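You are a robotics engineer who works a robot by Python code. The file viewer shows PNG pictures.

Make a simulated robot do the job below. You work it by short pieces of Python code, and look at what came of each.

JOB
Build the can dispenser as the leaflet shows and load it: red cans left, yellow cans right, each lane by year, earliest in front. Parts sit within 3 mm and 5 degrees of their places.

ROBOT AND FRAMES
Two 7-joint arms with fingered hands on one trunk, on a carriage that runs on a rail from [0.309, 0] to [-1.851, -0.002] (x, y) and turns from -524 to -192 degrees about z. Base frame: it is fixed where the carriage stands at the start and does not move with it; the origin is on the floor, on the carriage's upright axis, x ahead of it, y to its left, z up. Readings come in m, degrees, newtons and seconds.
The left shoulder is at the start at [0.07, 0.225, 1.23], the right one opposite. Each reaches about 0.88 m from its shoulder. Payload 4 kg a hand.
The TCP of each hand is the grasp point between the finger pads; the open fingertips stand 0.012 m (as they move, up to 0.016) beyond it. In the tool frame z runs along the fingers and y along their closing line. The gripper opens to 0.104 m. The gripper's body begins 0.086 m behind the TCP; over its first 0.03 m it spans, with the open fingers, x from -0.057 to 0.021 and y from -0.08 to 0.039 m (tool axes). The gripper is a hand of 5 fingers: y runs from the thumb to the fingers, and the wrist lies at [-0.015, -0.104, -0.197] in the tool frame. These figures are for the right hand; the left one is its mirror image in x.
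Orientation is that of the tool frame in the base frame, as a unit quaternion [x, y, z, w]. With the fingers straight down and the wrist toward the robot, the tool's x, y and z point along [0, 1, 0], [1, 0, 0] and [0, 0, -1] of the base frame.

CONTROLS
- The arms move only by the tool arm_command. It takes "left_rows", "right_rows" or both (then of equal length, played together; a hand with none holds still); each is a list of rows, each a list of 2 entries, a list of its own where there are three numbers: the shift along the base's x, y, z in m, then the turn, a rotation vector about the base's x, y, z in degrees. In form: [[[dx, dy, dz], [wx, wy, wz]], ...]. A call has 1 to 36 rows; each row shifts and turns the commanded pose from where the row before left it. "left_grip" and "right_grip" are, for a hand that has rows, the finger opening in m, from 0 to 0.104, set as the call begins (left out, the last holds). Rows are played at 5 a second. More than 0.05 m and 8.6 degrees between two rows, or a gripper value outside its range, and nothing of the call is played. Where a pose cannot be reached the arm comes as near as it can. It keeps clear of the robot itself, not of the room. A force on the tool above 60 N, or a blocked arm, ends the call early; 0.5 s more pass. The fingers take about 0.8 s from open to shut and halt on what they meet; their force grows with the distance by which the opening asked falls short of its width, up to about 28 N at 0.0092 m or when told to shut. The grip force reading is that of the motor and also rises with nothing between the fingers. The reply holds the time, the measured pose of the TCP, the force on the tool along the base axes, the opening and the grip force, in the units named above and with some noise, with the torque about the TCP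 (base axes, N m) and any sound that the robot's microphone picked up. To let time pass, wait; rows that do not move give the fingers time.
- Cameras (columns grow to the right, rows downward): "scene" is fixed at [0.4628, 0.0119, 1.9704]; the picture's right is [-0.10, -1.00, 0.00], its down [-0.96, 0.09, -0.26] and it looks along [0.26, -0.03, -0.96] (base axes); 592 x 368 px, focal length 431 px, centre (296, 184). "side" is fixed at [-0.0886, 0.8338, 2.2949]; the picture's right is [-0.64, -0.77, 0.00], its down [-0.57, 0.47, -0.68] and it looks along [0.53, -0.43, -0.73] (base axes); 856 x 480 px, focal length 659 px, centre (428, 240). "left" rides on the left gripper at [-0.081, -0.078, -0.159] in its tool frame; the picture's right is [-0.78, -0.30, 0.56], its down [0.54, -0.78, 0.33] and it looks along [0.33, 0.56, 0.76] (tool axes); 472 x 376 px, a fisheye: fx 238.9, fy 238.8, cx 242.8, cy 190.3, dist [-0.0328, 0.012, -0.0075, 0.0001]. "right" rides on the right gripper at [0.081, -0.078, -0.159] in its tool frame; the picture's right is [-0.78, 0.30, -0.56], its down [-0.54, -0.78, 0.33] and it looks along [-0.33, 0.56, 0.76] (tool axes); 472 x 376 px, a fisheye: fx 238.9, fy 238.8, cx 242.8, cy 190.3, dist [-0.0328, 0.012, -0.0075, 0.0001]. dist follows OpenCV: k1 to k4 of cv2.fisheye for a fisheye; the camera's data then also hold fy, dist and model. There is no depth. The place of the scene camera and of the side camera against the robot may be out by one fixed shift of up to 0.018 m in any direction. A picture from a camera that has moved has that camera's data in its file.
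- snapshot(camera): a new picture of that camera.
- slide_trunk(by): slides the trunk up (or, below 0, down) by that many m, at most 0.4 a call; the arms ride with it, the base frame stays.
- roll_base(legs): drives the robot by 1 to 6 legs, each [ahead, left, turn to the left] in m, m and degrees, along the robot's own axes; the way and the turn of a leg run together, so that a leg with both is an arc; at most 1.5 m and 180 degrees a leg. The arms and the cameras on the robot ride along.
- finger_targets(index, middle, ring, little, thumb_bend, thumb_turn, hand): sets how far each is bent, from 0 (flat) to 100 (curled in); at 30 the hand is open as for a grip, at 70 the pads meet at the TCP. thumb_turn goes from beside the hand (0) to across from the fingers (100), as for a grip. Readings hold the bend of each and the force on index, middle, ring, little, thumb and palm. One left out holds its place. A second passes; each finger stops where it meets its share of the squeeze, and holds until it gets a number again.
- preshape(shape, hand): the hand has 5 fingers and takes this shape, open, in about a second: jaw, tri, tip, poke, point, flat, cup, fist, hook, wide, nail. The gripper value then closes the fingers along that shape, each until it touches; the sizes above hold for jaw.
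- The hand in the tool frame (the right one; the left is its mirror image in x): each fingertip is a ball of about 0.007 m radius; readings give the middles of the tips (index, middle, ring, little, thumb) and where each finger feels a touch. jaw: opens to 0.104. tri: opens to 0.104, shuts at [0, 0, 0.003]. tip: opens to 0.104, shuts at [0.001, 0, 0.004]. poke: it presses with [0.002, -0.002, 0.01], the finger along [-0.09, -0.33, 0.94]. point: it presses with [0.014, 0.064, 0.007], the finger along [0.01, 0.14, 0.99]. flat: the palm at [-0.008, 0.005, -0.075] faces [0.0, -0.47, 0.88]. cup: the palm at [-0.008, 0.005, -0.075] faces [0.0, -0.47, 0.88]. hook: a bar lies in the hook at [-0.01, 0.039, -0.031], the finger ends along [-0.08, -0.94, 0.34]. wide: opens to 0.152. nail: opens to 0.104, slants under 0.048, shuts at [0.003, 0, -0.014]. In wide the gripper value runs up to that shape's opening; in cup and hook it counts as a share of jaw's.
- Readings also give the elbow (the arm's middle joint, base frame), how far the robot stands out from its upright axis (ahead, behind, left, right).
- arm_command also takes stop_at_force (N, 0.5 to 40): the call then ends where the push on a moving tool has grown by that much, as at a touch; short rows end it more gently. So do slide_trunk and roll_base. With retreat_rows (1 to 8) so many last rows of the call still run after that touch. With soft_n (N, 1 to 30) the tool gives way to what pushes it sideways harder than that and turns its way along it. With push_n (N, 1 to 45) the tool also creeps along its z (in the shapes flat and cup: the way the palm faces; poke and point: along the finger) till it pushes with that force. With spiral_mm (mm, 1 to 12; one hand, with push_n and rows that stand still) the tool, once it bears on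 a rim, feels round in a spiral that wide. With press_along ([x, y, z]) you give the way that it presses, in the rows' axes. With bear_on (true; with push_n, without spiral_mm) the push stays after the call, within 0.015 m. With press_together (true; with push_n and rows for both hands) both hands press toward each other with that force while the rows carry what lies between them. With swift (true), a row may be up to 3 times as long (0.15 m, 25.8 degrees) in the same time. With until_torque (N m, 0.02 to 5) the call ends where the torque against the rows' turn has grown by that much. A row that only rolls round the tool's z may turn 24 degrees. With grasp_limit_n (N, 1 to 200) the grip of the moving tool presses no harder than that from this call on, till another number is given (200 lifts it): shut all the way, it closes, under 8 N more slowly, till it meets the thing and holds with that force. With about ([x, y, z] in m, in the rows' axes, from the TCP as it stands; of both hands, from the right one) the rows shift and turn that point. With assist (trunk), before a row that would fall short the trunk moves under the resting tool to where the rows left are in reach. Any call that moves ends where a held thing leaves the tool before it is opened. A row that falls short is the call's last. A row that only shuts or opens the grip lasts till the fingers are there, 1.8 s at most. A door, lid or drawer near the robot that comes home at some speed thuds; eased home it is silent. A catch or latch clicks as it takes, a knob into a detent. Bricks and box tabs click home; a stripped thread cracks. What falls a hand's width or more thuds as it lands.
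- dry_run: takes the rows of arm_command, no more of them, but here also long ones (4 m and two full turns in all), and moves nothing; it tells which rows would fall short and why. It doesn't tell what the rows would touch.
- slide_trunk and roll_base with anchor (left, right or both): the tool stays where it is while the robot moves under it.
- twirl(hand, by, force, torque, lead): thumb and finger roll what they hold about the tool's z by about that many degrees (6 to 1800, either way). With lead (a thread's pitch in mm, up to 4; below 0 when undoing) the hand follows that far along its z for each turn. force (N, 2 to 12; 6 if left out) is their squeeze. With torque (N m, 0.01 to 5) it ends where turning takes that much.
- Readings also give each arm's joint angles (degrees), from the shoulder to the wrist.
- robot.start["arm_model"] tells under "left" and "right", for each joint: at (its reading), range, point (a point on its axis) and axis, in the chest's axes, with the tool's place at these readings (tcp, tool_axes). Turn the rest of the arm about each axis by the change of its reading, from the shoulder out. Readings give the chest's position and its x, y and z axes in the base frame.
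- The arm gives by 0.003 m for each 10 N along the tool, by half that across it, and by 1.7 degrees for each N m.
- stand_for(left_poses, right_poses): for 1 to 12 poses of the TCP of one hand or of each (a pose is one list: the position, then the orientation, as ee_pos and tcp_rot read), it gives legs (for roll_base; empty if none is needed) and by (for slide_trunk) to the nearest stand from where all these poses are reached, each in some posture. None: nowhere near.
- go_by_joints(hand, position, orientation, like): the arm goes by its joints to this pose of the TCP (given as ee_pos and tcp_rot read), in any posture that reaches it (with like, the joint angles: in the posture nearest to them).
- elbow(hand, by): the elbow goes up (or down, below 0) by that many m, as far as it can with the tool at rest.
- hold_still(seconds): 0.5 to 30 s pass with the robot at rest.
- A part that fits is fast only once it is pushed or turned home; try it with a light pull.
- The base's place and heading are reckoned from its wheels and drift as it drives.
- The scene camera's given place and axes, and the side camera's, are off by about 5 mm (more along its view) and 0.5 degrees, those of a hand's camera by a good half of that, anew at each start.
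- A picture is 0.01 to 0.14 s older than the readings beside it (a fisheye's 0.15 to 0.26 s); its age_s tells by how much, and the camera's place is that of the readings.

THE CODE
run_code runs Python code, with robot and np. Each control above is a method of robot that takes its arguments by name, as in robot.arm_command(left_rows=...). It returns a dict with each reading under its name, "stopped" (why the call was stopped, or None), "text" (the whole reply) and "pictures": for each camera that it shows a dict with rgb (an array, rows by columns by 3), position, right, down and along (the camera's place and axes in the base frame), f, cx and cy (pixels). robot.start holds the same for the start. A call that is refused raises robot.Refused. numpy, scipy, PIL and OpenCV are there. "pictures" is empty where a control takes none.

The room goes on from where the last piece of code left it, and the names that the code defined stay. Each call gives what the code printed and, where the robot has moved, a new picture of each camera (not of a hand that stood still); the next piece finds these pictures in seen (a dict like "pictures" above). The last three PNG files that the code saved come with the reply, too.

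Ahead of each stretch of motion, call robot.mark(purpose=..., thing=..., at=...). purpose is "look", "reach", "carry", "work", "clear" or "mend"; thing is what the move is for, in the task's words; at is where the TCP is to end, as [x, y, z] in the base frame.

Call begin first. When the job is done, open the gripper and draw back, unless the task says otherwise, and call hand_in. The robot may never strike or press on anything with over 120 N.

Request:
begin()

```text
The code runs in /workdir/runs/start0.
clock: 0.0
left_ee_pos: [0.4412, 0.2463, 1.156]
left_tcp_rot: [0.707, 0.707, 0.001, 0.0]
left_contact_force: [0.0, 0.1, -0.2]
left_moment: [-0.01, -0.06, -0.02]
left_gripper_width: 0.1035
left_grasp_force: 0.0
left_shape: jaw
left_bend: [30.0, 30.0, 30.0, 30.0, 30.0, 97.0]
left_finger forces: [0.0, 0.1, 0.0, 0.0, 0.0, 0.0]
left_fingertips: [[-0.0063, 0.0581, 0.0022], [0.0108, 0.0592, 0.0044], [0.0282, 0.0602, -0.0003], [0.0427, 0.0568, -0.0185], [-0.0003, -0.0594, 0.002]]
left_joint angles: [-15.9, 122.2, 32.6, 133.7, 87.2, -59.4, 67.0]
left_elbow: [0.1396, 0.5071, 1.4086]
right_ee_pos: [0.5818, -0.2043, 1.1581]
right_tcp_rot: [0.707, 0.707, 0.0, 0.0]
right_contact_force: [0.8, 0.2, 0.6]
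right_moment: [0.01, 0.01, -0.01]
right_gripper_width: 0.1034
right_grasp_force: 0.0
right_shape: jaw
right_bend: [30.0, 30.0, 30.0, 30.0, 30.0, 97.0]
right_finger forces: [0.0, 0.1, 0.1, 0.0, 0.1, 0.1]
right_fingertips: [[0.006, 0.0578, 0.0035], [-0.0105, 0.0593, 0.0044], [-0.0277, 0.0594, 0.0001], [-0.043, 0.0574, -0.0189], [0.0006, -0.0591, 0.0017]]
right_joint angles: [88.1, 47.6, -65.4, 106.8, -115.7, 91.6, -126.8]
right_elbow: [0.3134, -0.4646, 1.2314]
trunk travel left (down, up): [-0.725, 0.215]
robot x, y, heading: [0.0028, -0.0007, 0.1]
stands out: [0.658, 2.071, 0.585, 0.54]
chest position: [-0.0011, 0.0002, 1.2293]
chest axes: [[1.0, 0.0, 0.0], [0.0, 1.0, 0.0], [0.0, 0.0, 1.0]]
at 0 s; pictures: scene, right, left, side
```

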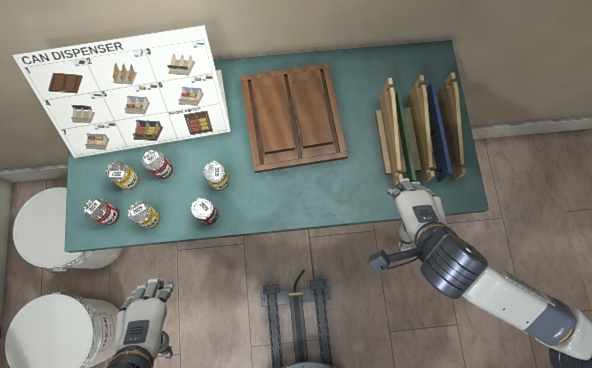

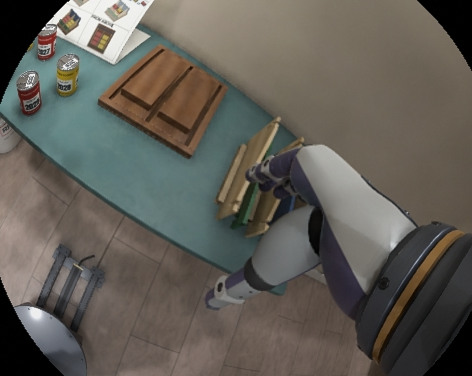

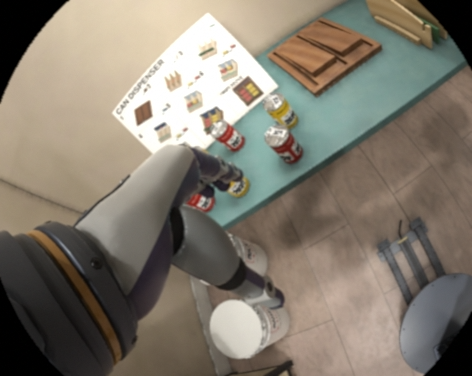

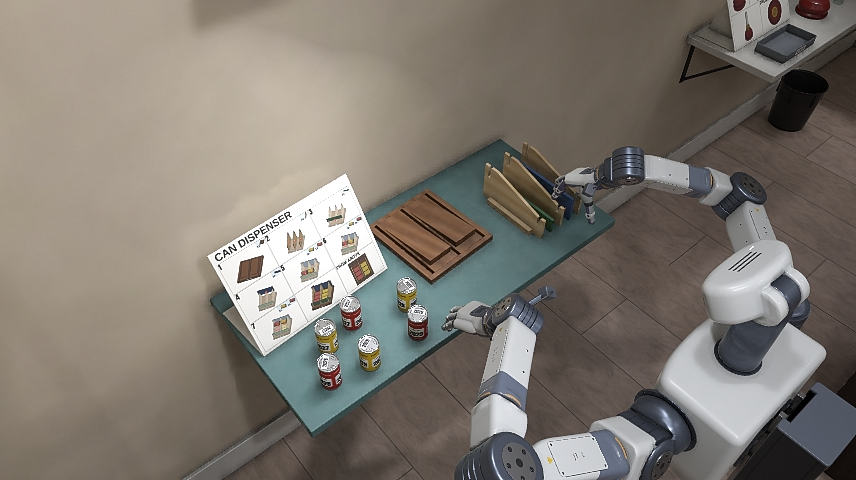

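```python
import numpy as np, cv2, os
from PIL import Image
print(os.getcwd())
P=robot.start['pictures']
print(robot.start.keys())
for k,v in P.items():
    print(k,{a:(b if a!='rgb' else b.shape) for a,b in v.items()})
def crop(img,x0,y0,x1,y1,s,name):
    im=Image.fromarray(img[y0:y1,x0:x1]).resize(((x1-x0)*s,(y1-y0)*s),Image.LANCZOS); im.save(name)
crop(P['scene']['rgb'],0,15,240,165,6,'a.png')
crop(P['side']['rgb'],200,165,400,365,6,'b.png')
crop(P['scene']['rgb'],230,50,490,200,6,'c.png')
print(robot.start['arm_model'])
```

```text
/workdir/runs/start0
dict_keys(['stopped', 'text', 'clock', 'left_ee_pos', 'left_tcp_rot', 'left_contact_force', 'left_moment', 'left_gripper_width', 'left_grasp_force', 'left_shape', 'left_bend', 'left_finger forces', 'left_fingertips', 'left_joint angles', 'left_elbow', 'right_ee_pos', 'right_tcp_rot', 'right_contact_force', 'right_moment', 'right_gripper_width', 'right_grasp_force', 'right_shape', 'right_bend', 'right_finger forces', 'right_fingertips', 'right_joint angles', 'right_elbow', 'trunk travel left (down, up)', 'robot x, y, heading', 'stands out', 'chest position', 'chest axes', 'pictures', 'arm_model'])
scene {'position': array([0.4628, 0.0119, 1.9704]), 'right': array([-0.0964, -0.9953,  0.    ]), 'down': array([-0.9598,  0.093 , -0.2649]), 'along': array([ 0.2636, -0.0255, -0.9643]), 'f': 431.4, 'cx': 296.0, 'cy': 184.0, 'age_s': 0.117, 'rgb': (368, 592, 3)}
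right {'position': array([ 0.504 , -0.123 ,  1.3161]), 'right': array([ 0.2967, -0.7767,  0.5556]), 'down': array([-0.7765, -0.5349, -0.3331]), 'along': array([ 0.556 , -0.3326, -0.7618]), 'f': 238.9, 'cx': 242.8, 'cy': 190.3, 'fy': 238.8, 'dist': array([-0.0328,  0.012 , -0.0075,  0.0001]), 'model': 'fisheye', 'age_s': 0.2, 'rgb': (376, 472, 3)}
left {'position': array([0.3647, 0.1666, 1.315 ]), 'right': array([-0.2938, -0.7774, -0.5562]), 'down': array([-0.7769,  0.5332, -0.3349]), 'along': array([ 0.5569,  0.3338, -0.7606]), 'f': 238.9, 'cx': 242.8, 'cy': 190.3, 'fy': 238.8, 'dist': array([-0.0328,  0.012 , -0.0075,  0.0001]), 'model': 'fisheye', 'age_s': 0.188, 'rgb': (376, 472, 3)}
side {'position': array([-0.0886,  0.8338,  2.2949]), 'right': array([-0.6359, -0.7718,  0.    ]), 'down': array([-0.5656,  0.466 , -0.6804]), 'along': array([ 0.5252, -0.4327, -0.7328]), 'f': 659.4, 'cx': 428.0, 'cy': 240.0, 'age_s': 0.109, 'rgb': (480, 856, 3)}
{'left': {'at': [-15.87, 122.16, 32.64, 133.67, 87.2, -59.43, 67.01], 'range': [[-66.0, 170.0], [-23.0, 147.0], [-147.0, 147.0], [2.0, 144.0], [-164.0, 164.0], [-115.0, 115.0], [-172.0, 172.0]], 'point': [[0.07, 0.155, 0.0], [0.07, 0.225, 0.0], [0.0848, 0.3113, 0.0522], [0.1382, 0.5071, 0.1783], [0.2121, 0.4343, 0.1678], [0.3374, 0.2619, 0.1238], [0.3706, 0.2619, 0.0799]], 'axis': [[0.0, -1.0, 0.0], [0.9619, 0.0, -0.2735], [-0.1456, -0.8466, -0.512], [0.3238, 0.4482, -0.8332], [-0.5758, 0.7922, 0.2024], [-0.734, -0.3918, -0.5547], [-0.6029, 0.0, 0.7978]], 'slides': [False, False, False, False, False, False, False], 'tcp': [0.4421, 0.2468, -0.0733], 'tool_axes': [[-0.0011, 1.0, -0.0008], [1.0, 0.0011, 0.0013], [0.0013, -0.0008, -1.0]]}, 'right': {'at': [88.06, 47.65, -65.41, 106.83, -115.71, 91.59, -126.82], 'range': [[-66.0, 170.0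], [-23.0, 147.0], [-147.0, 147.0], [2.0, 144.0], [-164.0, 164.0], [-115.0, 115.0], [-172.0, 172.0]], 'point': [[0.07, -0.155, 0.0], [0.07, -0.225, 0.0], [0.1386, -0.3004, -0.0023], [0.3126, -0.464, 0.0001], [0.3767, -0.3927, 0.0412], [0.4771, -0.2185, 0.1245], [0.5102, -0.2185, 0.0805]], 'axis': [[0.0, -1.0, 0.0], [-0.0339, 0.0, -0.9994], [0.6733, -0.739, -0.0228], [-0.2765, -0.2803, 0.9192], [0.4614, 0.8004, 0.3829], [-0.6396, 0.5991, -0.4817], [0.6019, 0.0005, -0.7986]], 'slides': [False, False, False, False, False, False, False], 'tcp': [0.5815, -0.2034, -0.0728], 'tool_axes': [[-0.0005, 1.0, 0.0002], [1.0, 0.0005, 0.0001], [0.0001, 0.0002, -1.0]]}}
at 0 s; pictures: a.png, b.png, c.png
```

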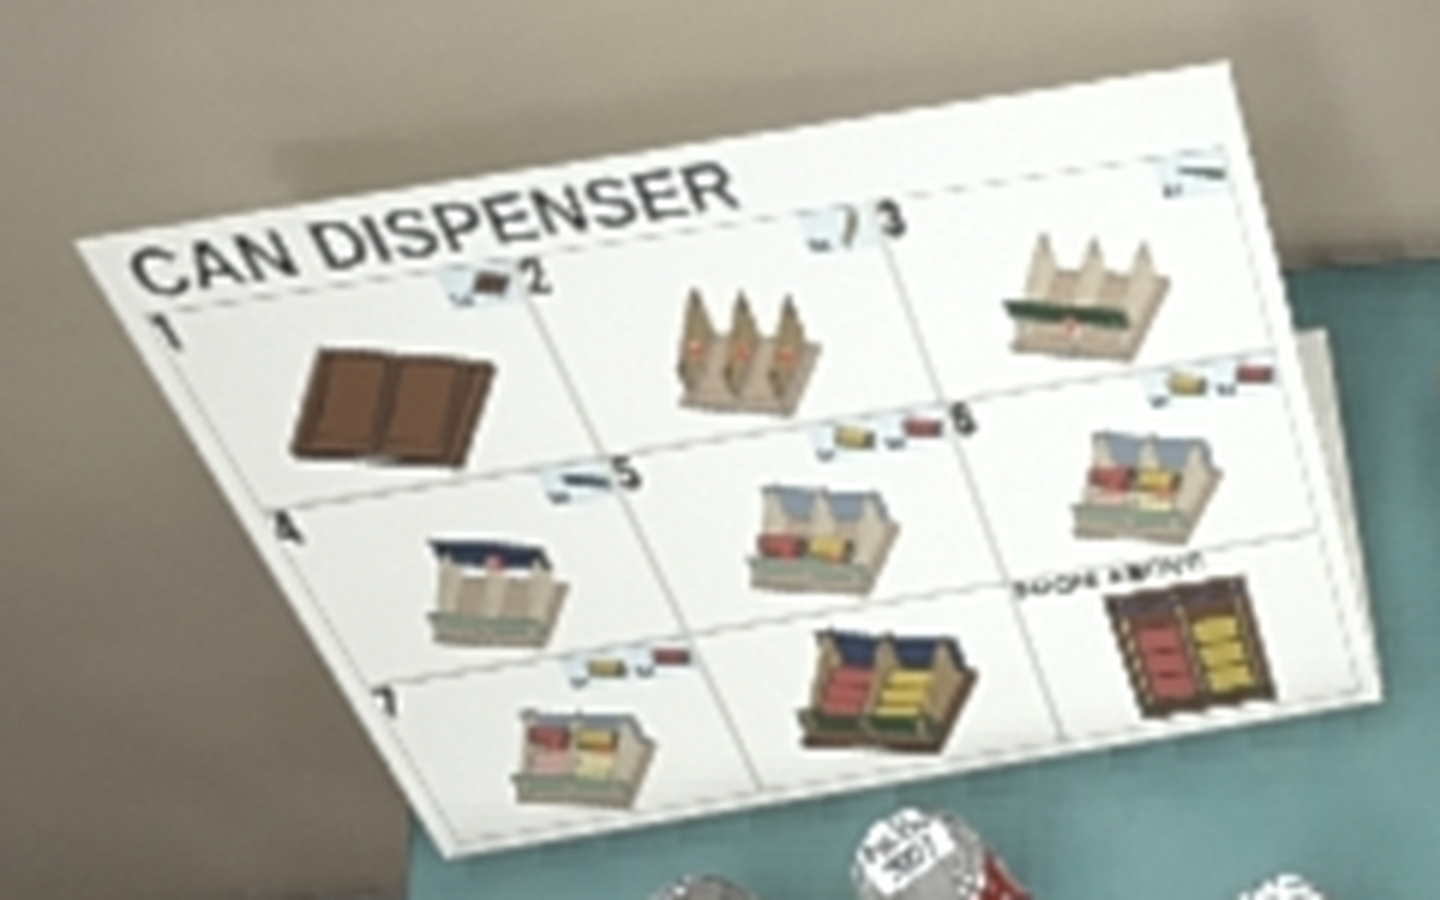

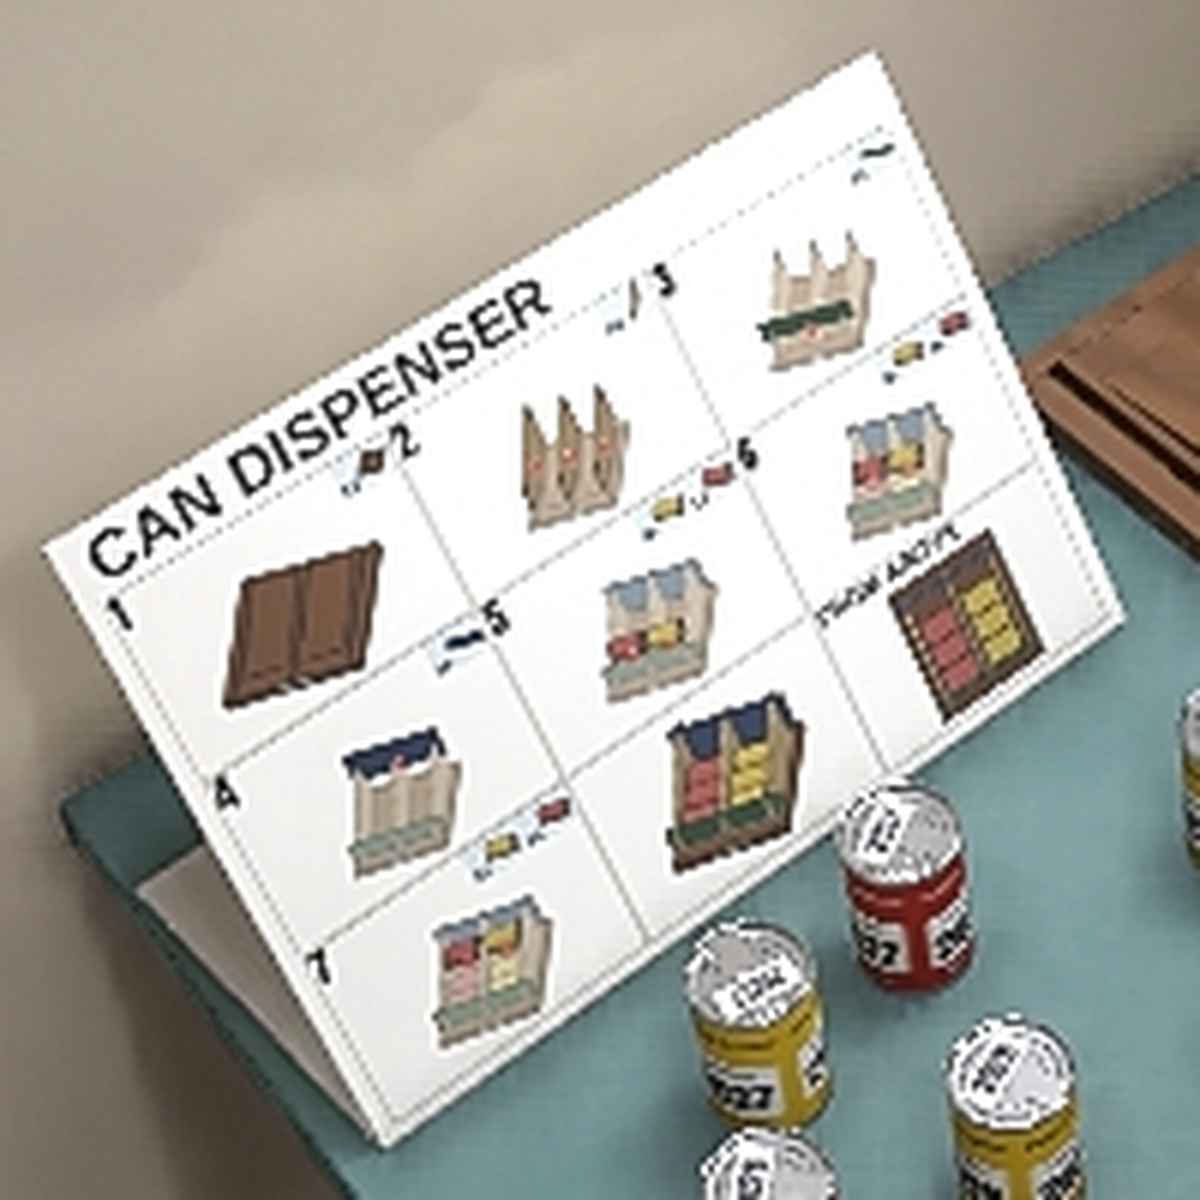

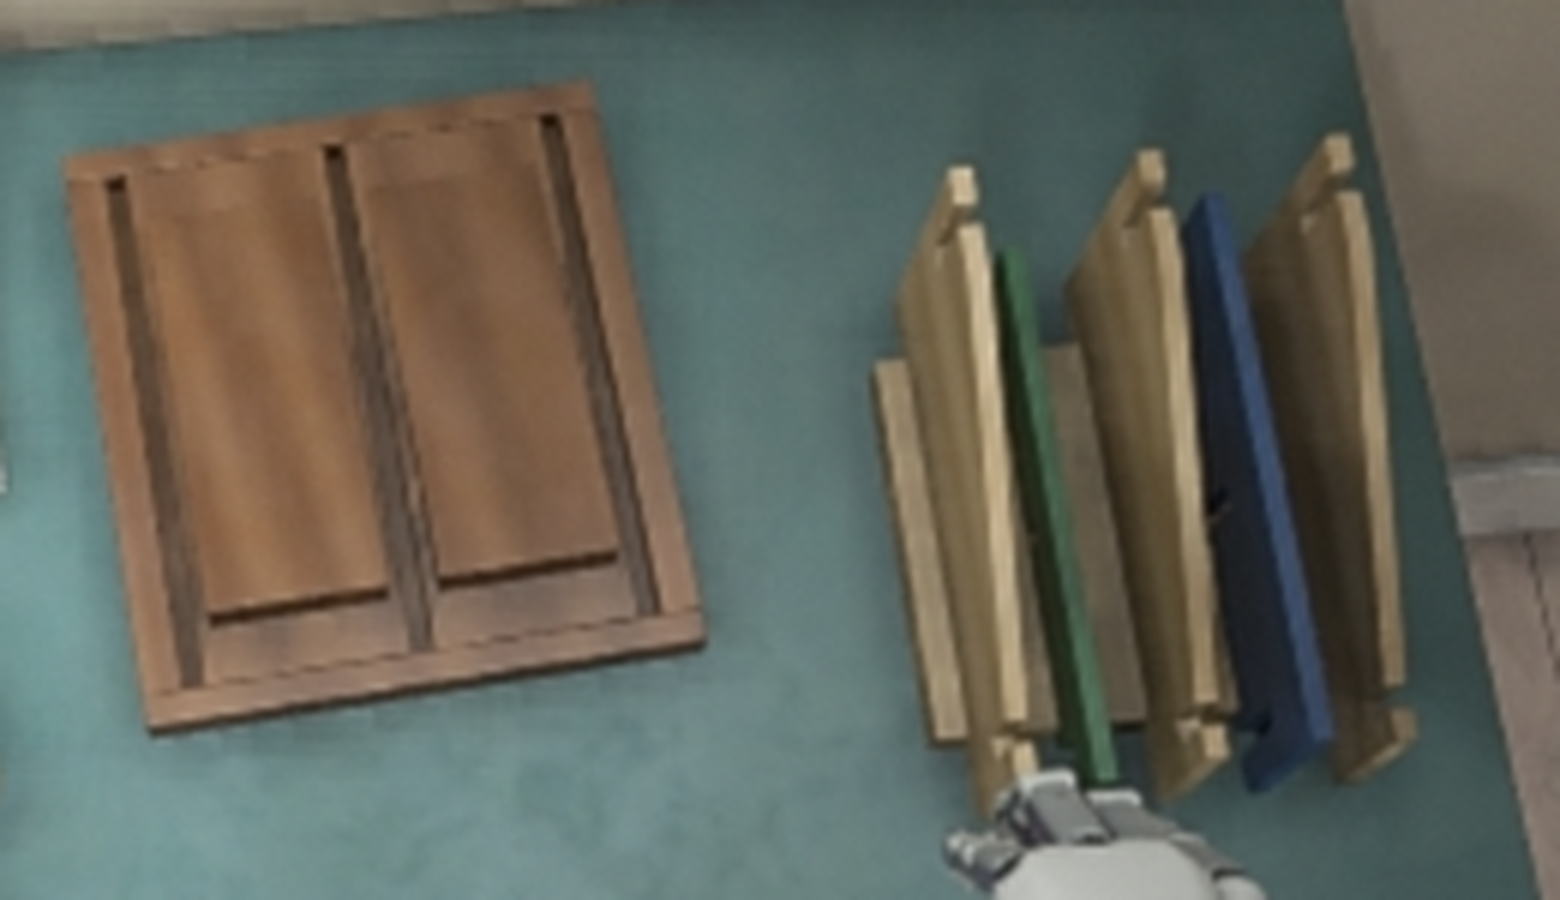

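```python
def snap(cam,n=8):
    acc=None
    for i in range(n):
        r=robot.snapshot(camera=cam); p=r['pictures'][cam]
        a=p['rgb'].astype(np.float32)
        acc=a if acc is None else acc+a
    p=dict(p); p['rgb']=(acc/n).clip(0,255).round().astype(np.uint8); p['avg']=acc/n
    return p
S0={c:snap(c,12) for c in ['scene','side','left','right']}
def crop(img,x0,y0,x1,y1,s,name,grid=0,gain=1.0,gamma=1.0):
    if isinstance(img,dict): img=img.get('avg',img['rgb'])
    sub=np.asarray(img[y0:y1,x0:x1],np.float32)
    big=cv2.resize(sub,((x1-x0)*s,(y1-y0)*s),interpolation=cv2.INTER_CUBIC)
    big=(255*((big*gain/255).clip(0,1))**gamma).astype(np.uint8).copy()
    if grid:
        for x in range((x0//grid+1)*grid,x1,grid):
            X=int((x-x0+0.5)*s); cv2.line(big,(X,0),(X,10),(255,255,0),1); cv2.putText(big,str(x),(X-12,22),0,0.4,(255,255,0),1)
            for y in range((y0//grid+1)*grid,y1,grid):
                Y=int((y-y0+0.5)*s); cv2.circle(big,(X,Y),1,(255,0,255),-1)
        for y in range((y0//grid+1)*grid,y1,grid):
            Y=int((y-y0+0.5)*s); cv2.line(big,(0,Y),(10,Y),(255,255,0),1); cv2.putText(big,str(y),(12,Y+4),0,0.4,(255,255,0),1)
    if name: Image.fromarray(big).save(name)
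    return big
crop(S0['side'],470,130,620,250,9,'a.png',grid=10)
crop(S0['side'],300,265,440,400,9,'b.png')
crop(S0['scene'],75,140,240,240,9,'c.png')
```

```text
at 0 s; pictures: a.png, b.png, c.png
```

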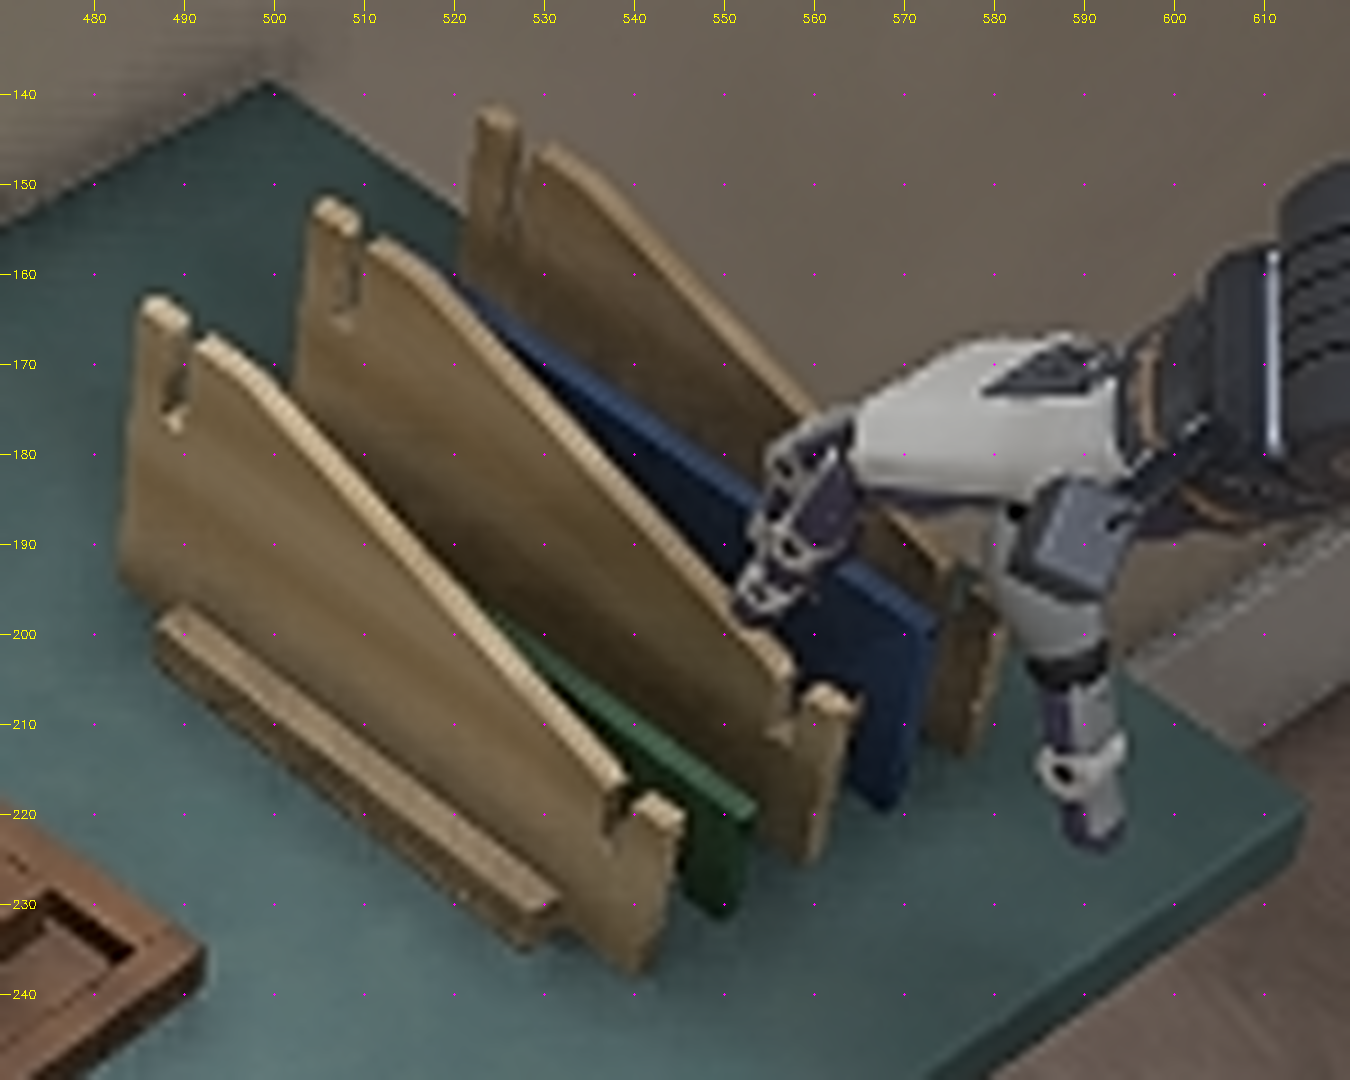

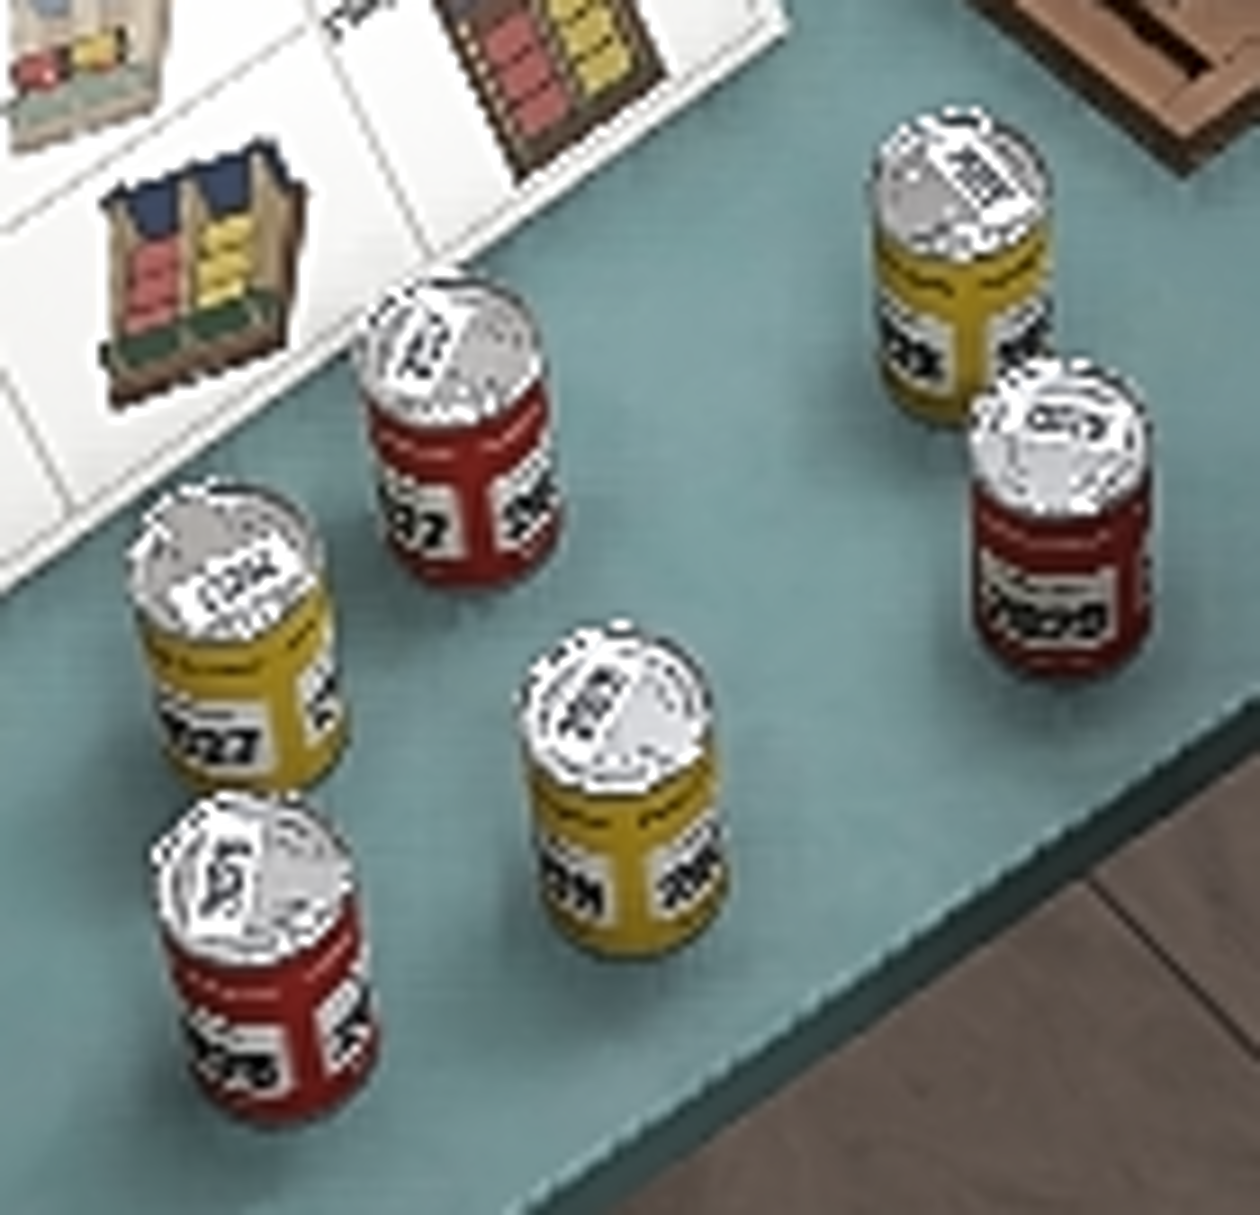

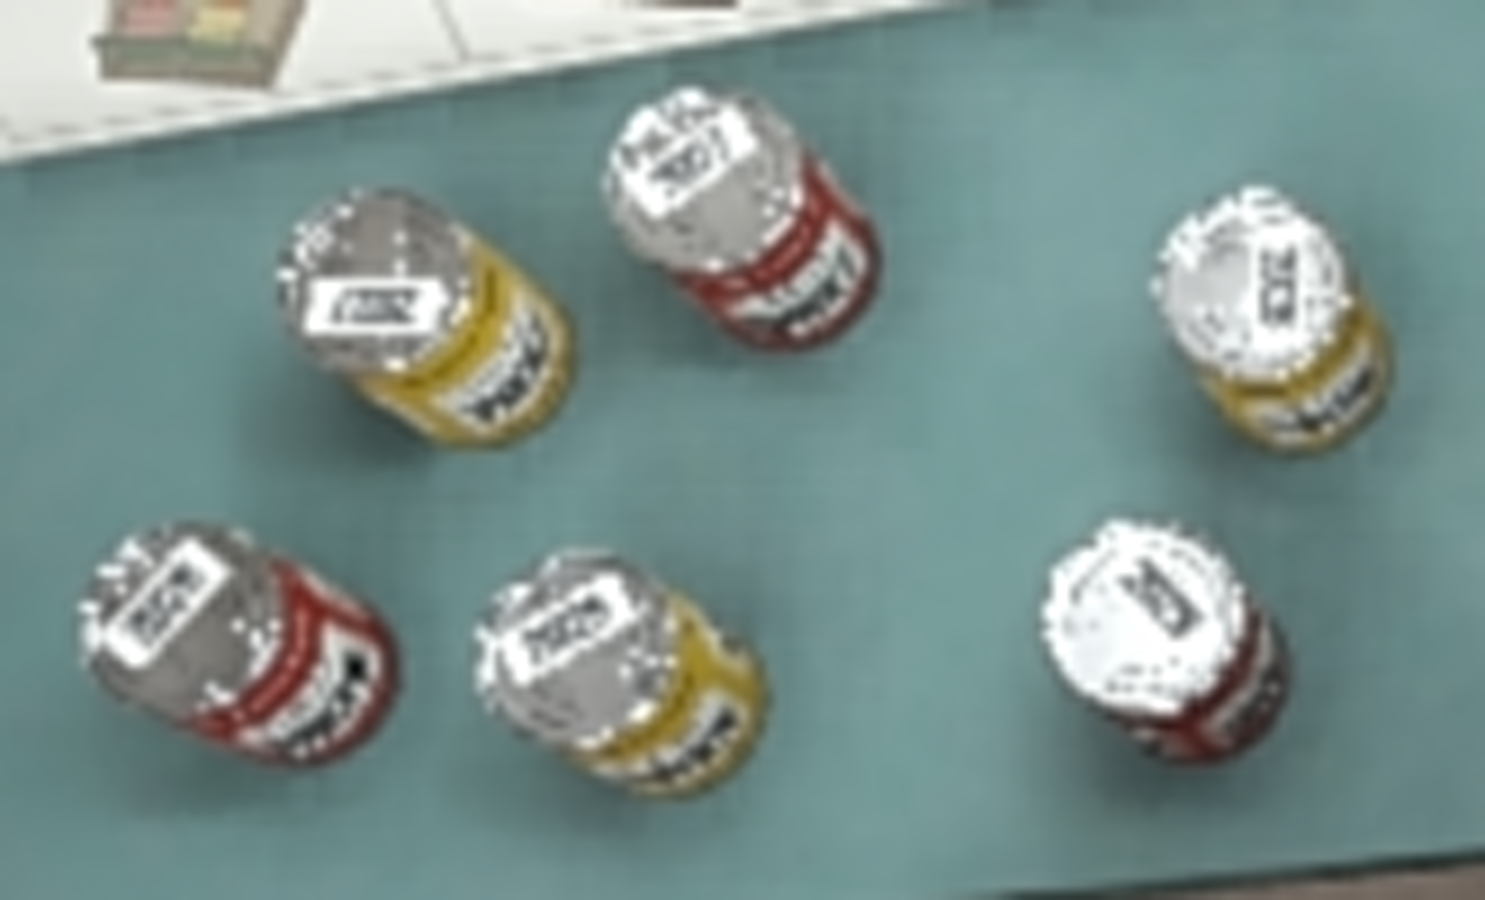

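```python
crop(S0['side'],360,180,505,295,9,'a.png',grid=10)
crop(S0['right'],85,30,320,250,6,'b.png',grid=10,gamma=0.8)
crop(S0['scene'],230,55,360,180,9,'c.png',grid=10)
```

```text
at 0 s; pictures: a.png, b.png, c.png
```

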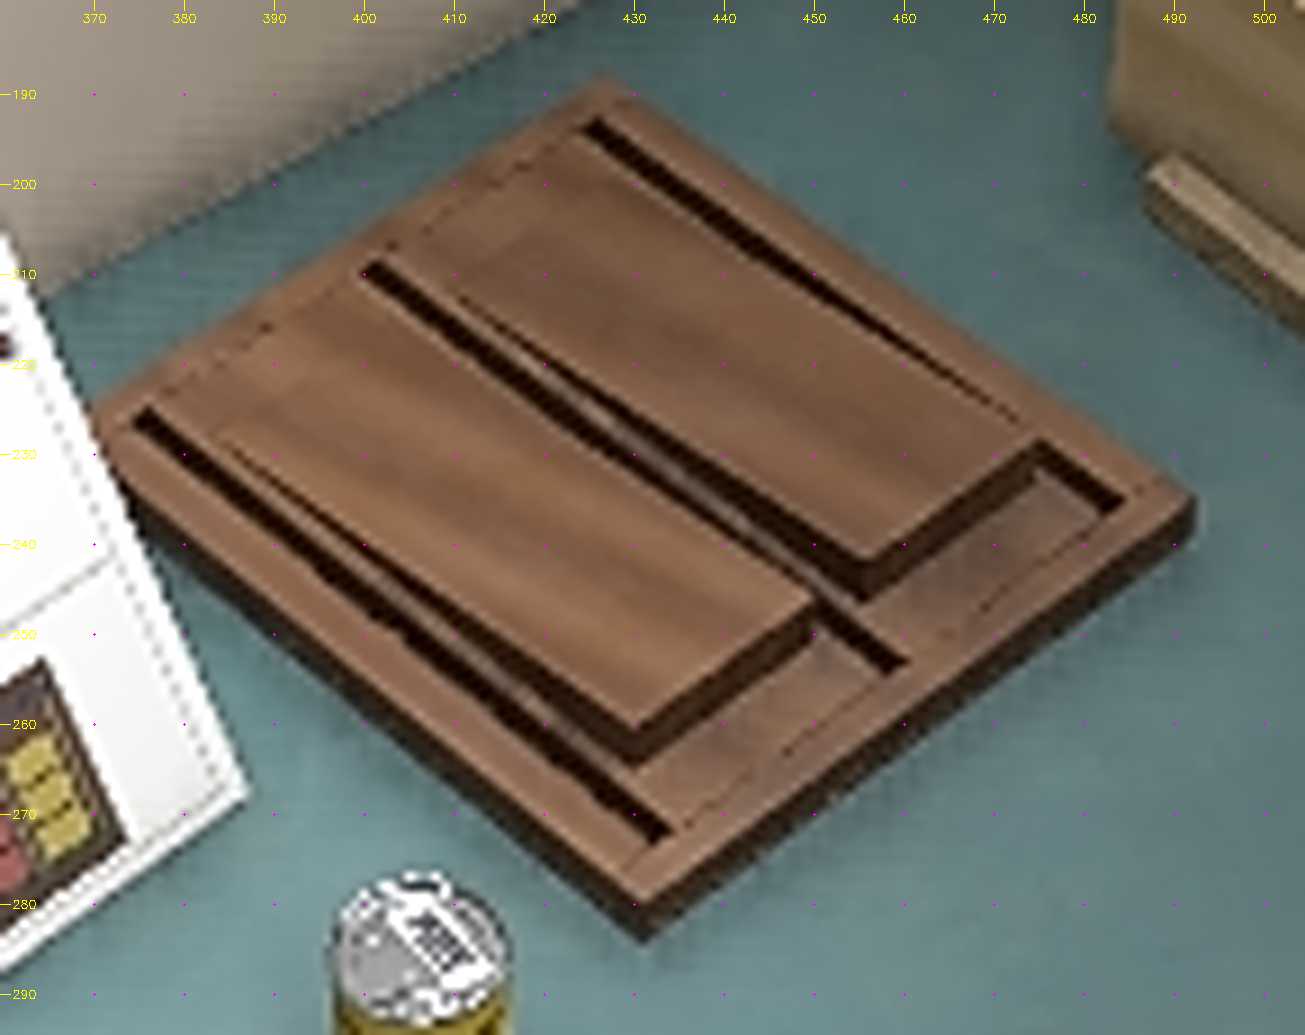

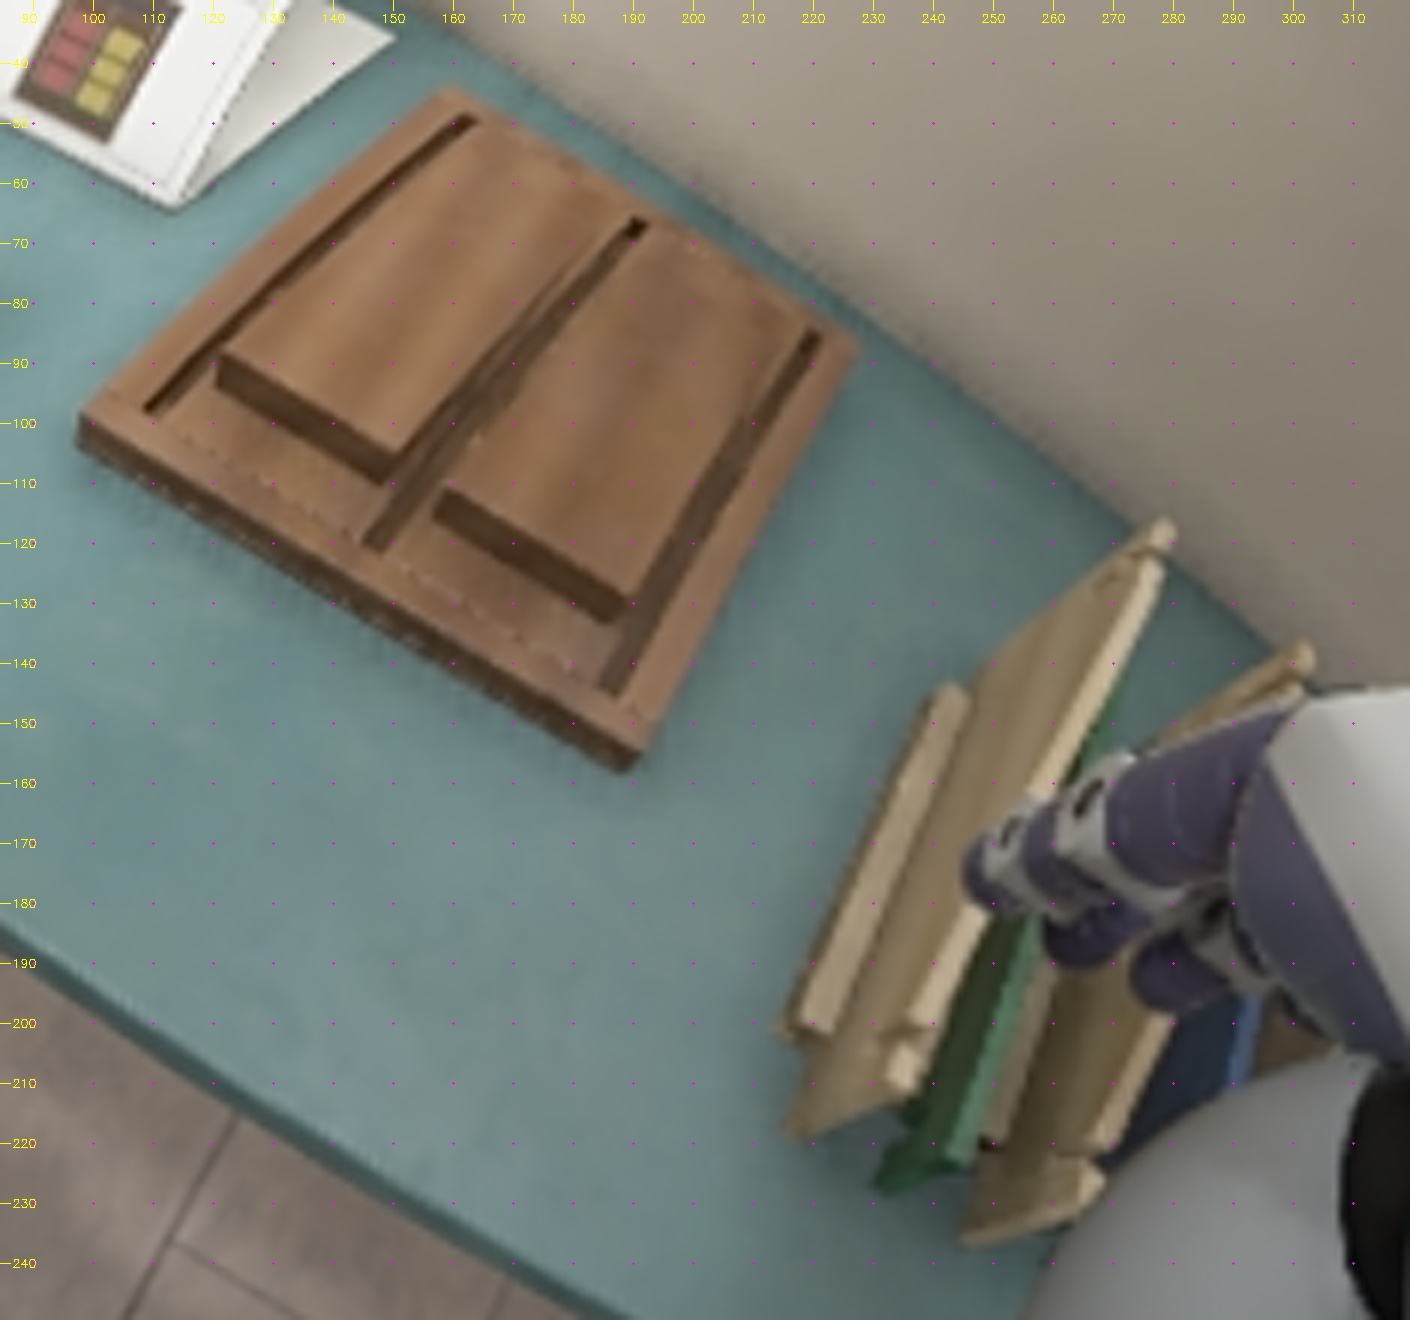

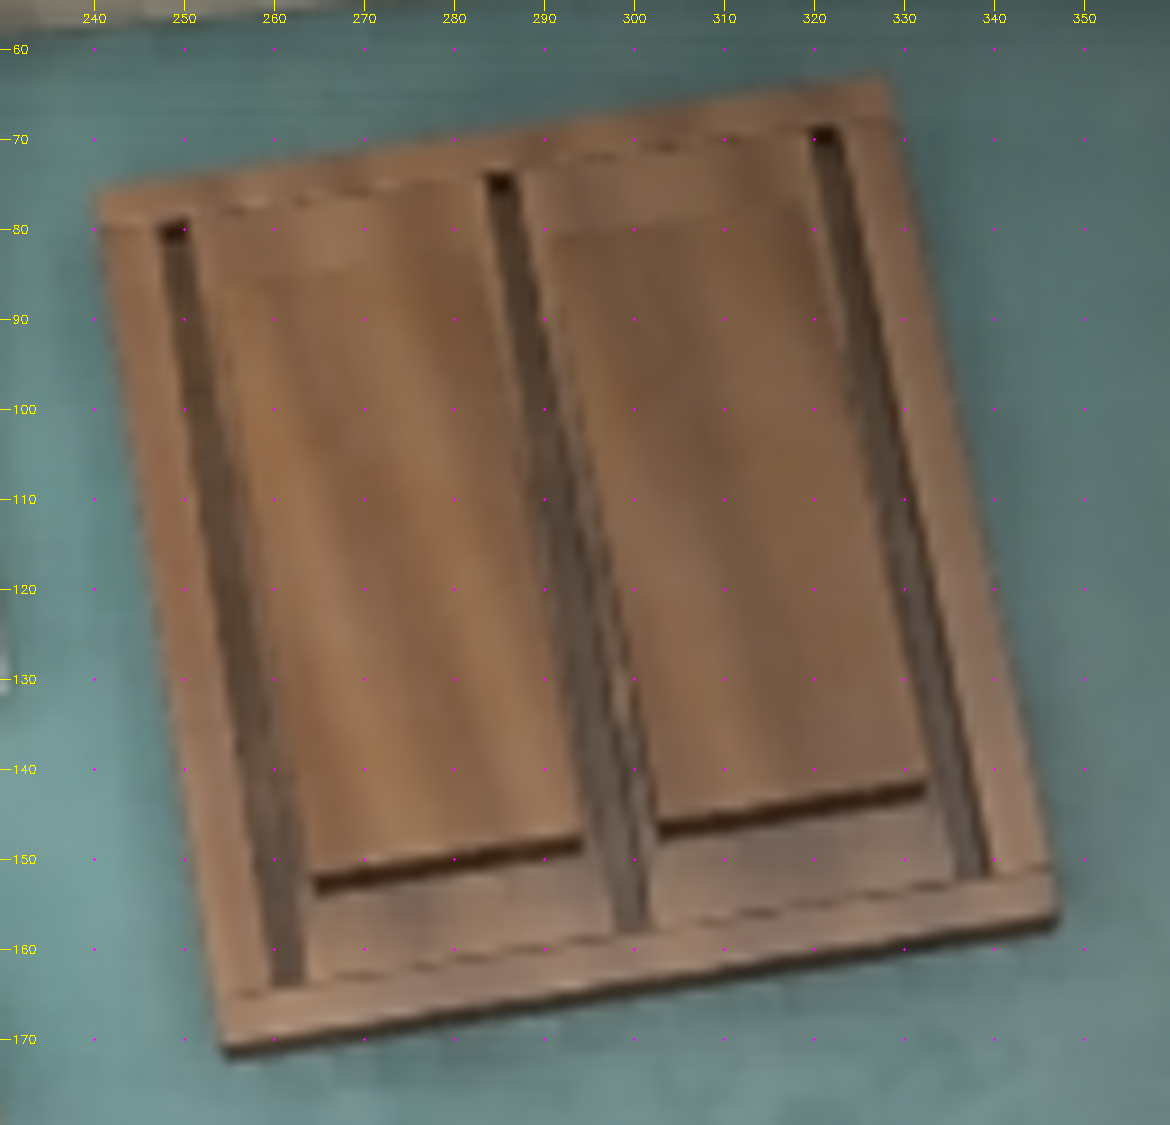

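```python
from scipy.spatial.transform import Rotation as Rot
from scipy.optimize import least_squares
np.set_printoptions(precision=4,suppress=True,linewidth=150)
def camR(c):
    R=np.stack([c['right'],c['down'],c['along']],1).astype(float)
    U,_,Vt=np.linalg.svd(R); return U@Vt
def proj(c,X):
    X=np.atleast_2d(np.asarray(X,float)); Y=(X-c['position'])@camR(c)
    if c.get('model')=='fisheye':
        r=np.hypot(Y[:,0],Y[:,1]); th=np.arctan2(r,Y[:,2]); k=c['dist']
        td=th*(1+k[0]*th**2+k[1]*th**4+k[2]*th**6+k[3]*th**8); s=td/np.maximum(r,1e-12)
        return np.stack([c['f']*Y[:,0]*s+c['cx'],c['fy']*Y[:,1]*s+c['cy']],1)
    return np.stack([c['f']*Y[:,0]/Y[:,2]+c['cx'],c['f']*Y[:,1]/Y[:,2]+c['cy']],1)
def ray(c,uv):
    u,v=uv
    if c.get('model')=='fisheye':
        x=(u-c['cx'])/c['f']; y=(v-c['cy'])/c['fy']; td=np.hypot(x,y); k=c['dist']; th=td
        for i in range(20): th=td/(1+k[0]*th**2+k[1]*th**4+k[2]*th**6+k[3]*th**8)
        d=np.array([x/max(td,1e-12)*np.sin(th),y/max(td,1e-12)*np.sin(th),np.cos(th)])
    else:
        d=np.array([(u-c['cx'])/c['f'],(v-c['cy'])/c['f'],1.]); d/=np.linalg.norm(d)
    return camR(c)@d
def onz(c,uv,z):
    d=ray(c,uv); return c['position']+d*(z-c['position'][2])/d[2]
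def tri(obs):
    A=np.zeros((3,3)); b=np.zeros(3)
    for c,uv in obs:
        d=ray(c,uv); M=np.eye(3)-np.outer(d,d); A+=M; b+=M@c['position']
    X=np.linalg.solve(A,b)
    return X,[ (proj(c,X)[0]-uv).round(1).tolist() for c,uv in obs]
def px(x0,y0,s,X,Y): return (x0+X/s-0.5,y0+Y/s-0.5)
sc,sd,rc,lc=S0['scene'],S0['side'],S0['right'],S0['left']
fs=lambda X,Y:px(230,55,9,X,Y); fd=lambda X,Y:px(360,180,9,X,Y); fr=lambda X,Y:px(85,30,6,X,Y)
pts={'base nearL':[(sc,fs(221,1045)),(sd,fd(643,903)),(rc,fr(80,412))],
'base nearR':[(sc,fs(1060,912)),(sd,fd(1197,492)),(rc,fr(645,750))],
'base farR':[(sc,fs(885,72)),(sd,fd(607,72)),(rc,fr(862,343))],
'base farL':[(sc,fs(93,190)),(rc,fr(450,85))],
'gL far':[(sc,fs(173,221)),(sd,fd(139,413)),(rc,fr(470,117))],
'gM far':[(sc,fs(499,174)),(sd,fd(368,264)),(rc,fr(640,219))],
'gR far':[(sc,fs(822,127)),(sd,fd(588,121)),(rc,fr(815,334))],
'gL near':[(sc,fs(290,985)),(sd,fd(664,838)),(rc,fr(150,412))],
'gM near':[(sc,fs(634,932)),(sd,fd(899,668)),(rc,fr(370,548))],
'gR near':[(sc,fs(976,879)),(sd,fd(1118,506)),(rc,fr(608,692))],
'rampL nl':[(sc,fs(313,877)),(sd,fd(633,728)),(rc,fr(220,357))],
'rampL nr':[(sc,fs(583,836)),(sd,fd(815,594)),(rc,fr(394,457))],
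'rampR nl':[(sc,fs(657,822)),(sd,fd(865,560)),(rc,fr(447,487))],
'rampR nr':[(sc,fs(926,780)),(sd,fd(1040,440)),(rc,fr(628,598))],
}
for k,o in pts.items():
    print(k,*tri(o), 'sc+sd',tri(o[:2])[0])
crop(S0['scene'],365,60,480,195,9,'a.png',grid=10,gamma=0.8)
crop(S0['left'],100,0,310,170,7,'b.png')
crop(S0['right'],0,0,170,130,8,'c.png')
```

```text
base nearL [0.8029 0.0908 0.8852] [[-0.4, 1.4], [-0.6, -0.5], [1.0, -0.0]] sc+sd [0.8059 0.0888 0.8804]
base nearR [ 0.8246 -0.1636  0.8789] [[1.1, 0.3], [-0.5, -0.2], [-0.8, -0.4]] sc+sd [ 0.8228 -0.1612  0.8824]
base farR [ 1.1038 -0.1422  0.8844] [[0.6, 0.6], [-0.5, -1.2], [-1.0, 0.3]] sc+sd [ 1.1049 -0.1422  0.8809]
base farL [1.0866 0.1096 0.8874] [[-0.1, 0.1], [0.1, 0.0]] sc+sd [1.0866 0.1096 0.8874]
gL far [1.0708 0.0857 0.8873] [[-0.1, 1.0], [-0.6, -1.0], [-0.0, 0.4]] sc+sd [1.0735 0.0845 0.8825]
gM far [ 1.0787 -0.0167  0.8863] [[0.0, 0.7], [-0.5, -1.0], [-0.3, 0.4]] sc+sd [ 1.0808 -0.0178  0.882 ]
gR far [ 1.0874 -0.1206  0.8841] [[0.6, 0.4], [-0.4, -0.8], [-0.8, 0.1]] sc+sd [ 1.0872 -0.1199  0.8828]
gL near [0.8194 0.0691 0.8856] [[-0.3, 1.2], [-0.7, -0.7], [0.7, 0.3]] sc+sd [0.8221 0.0671 0.8804]
gM near [ 0.8276 -0.0347  0.8825] [[0.3, 1.0], [-0.8, -0.4], [0.3, 0.0]] sc+sd [ 0.8284 -0.0355  0.8812]
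gR near [ 0.8374 -0.1399  0.8782] [[1.0, 0.4], [-0.6, -0.3], [-0.7, -0.2]] sc+sd [ 0.8358 -0.138   0.8808]
rampL nl [0.8461 0.0587 0.9042] [[-0.2, 1.0], [-0.4, -0.2], [0.9, -0.1]] sc+sd [0.8482 0.0573 0.9017]
rampL nr [ 0.8524 -0.0217  0.9041] [[0.2, 0.5], [-0.4, -0.1], [0.3, -0.1]] sc+sd [ 0.8527 -0.022   0.9042]
rampR nl [ 0.8551 -0.0446  0.9028] [[0.5, 0.5], [-0.5, -0.3], [-0.2, -0.0]] sc+sd [ 0.8547 -0.0441  0.9035]
rampR nr [ 0.8615 -0.1255  0.9007] [[0.8, 0.4], [-0.7, -0.5], [-0.8, 0.1]] sc+sd [ 0.8605 -0.1244  0.9014]
at 0 s; pictures: a.png, b.png, c.png
```

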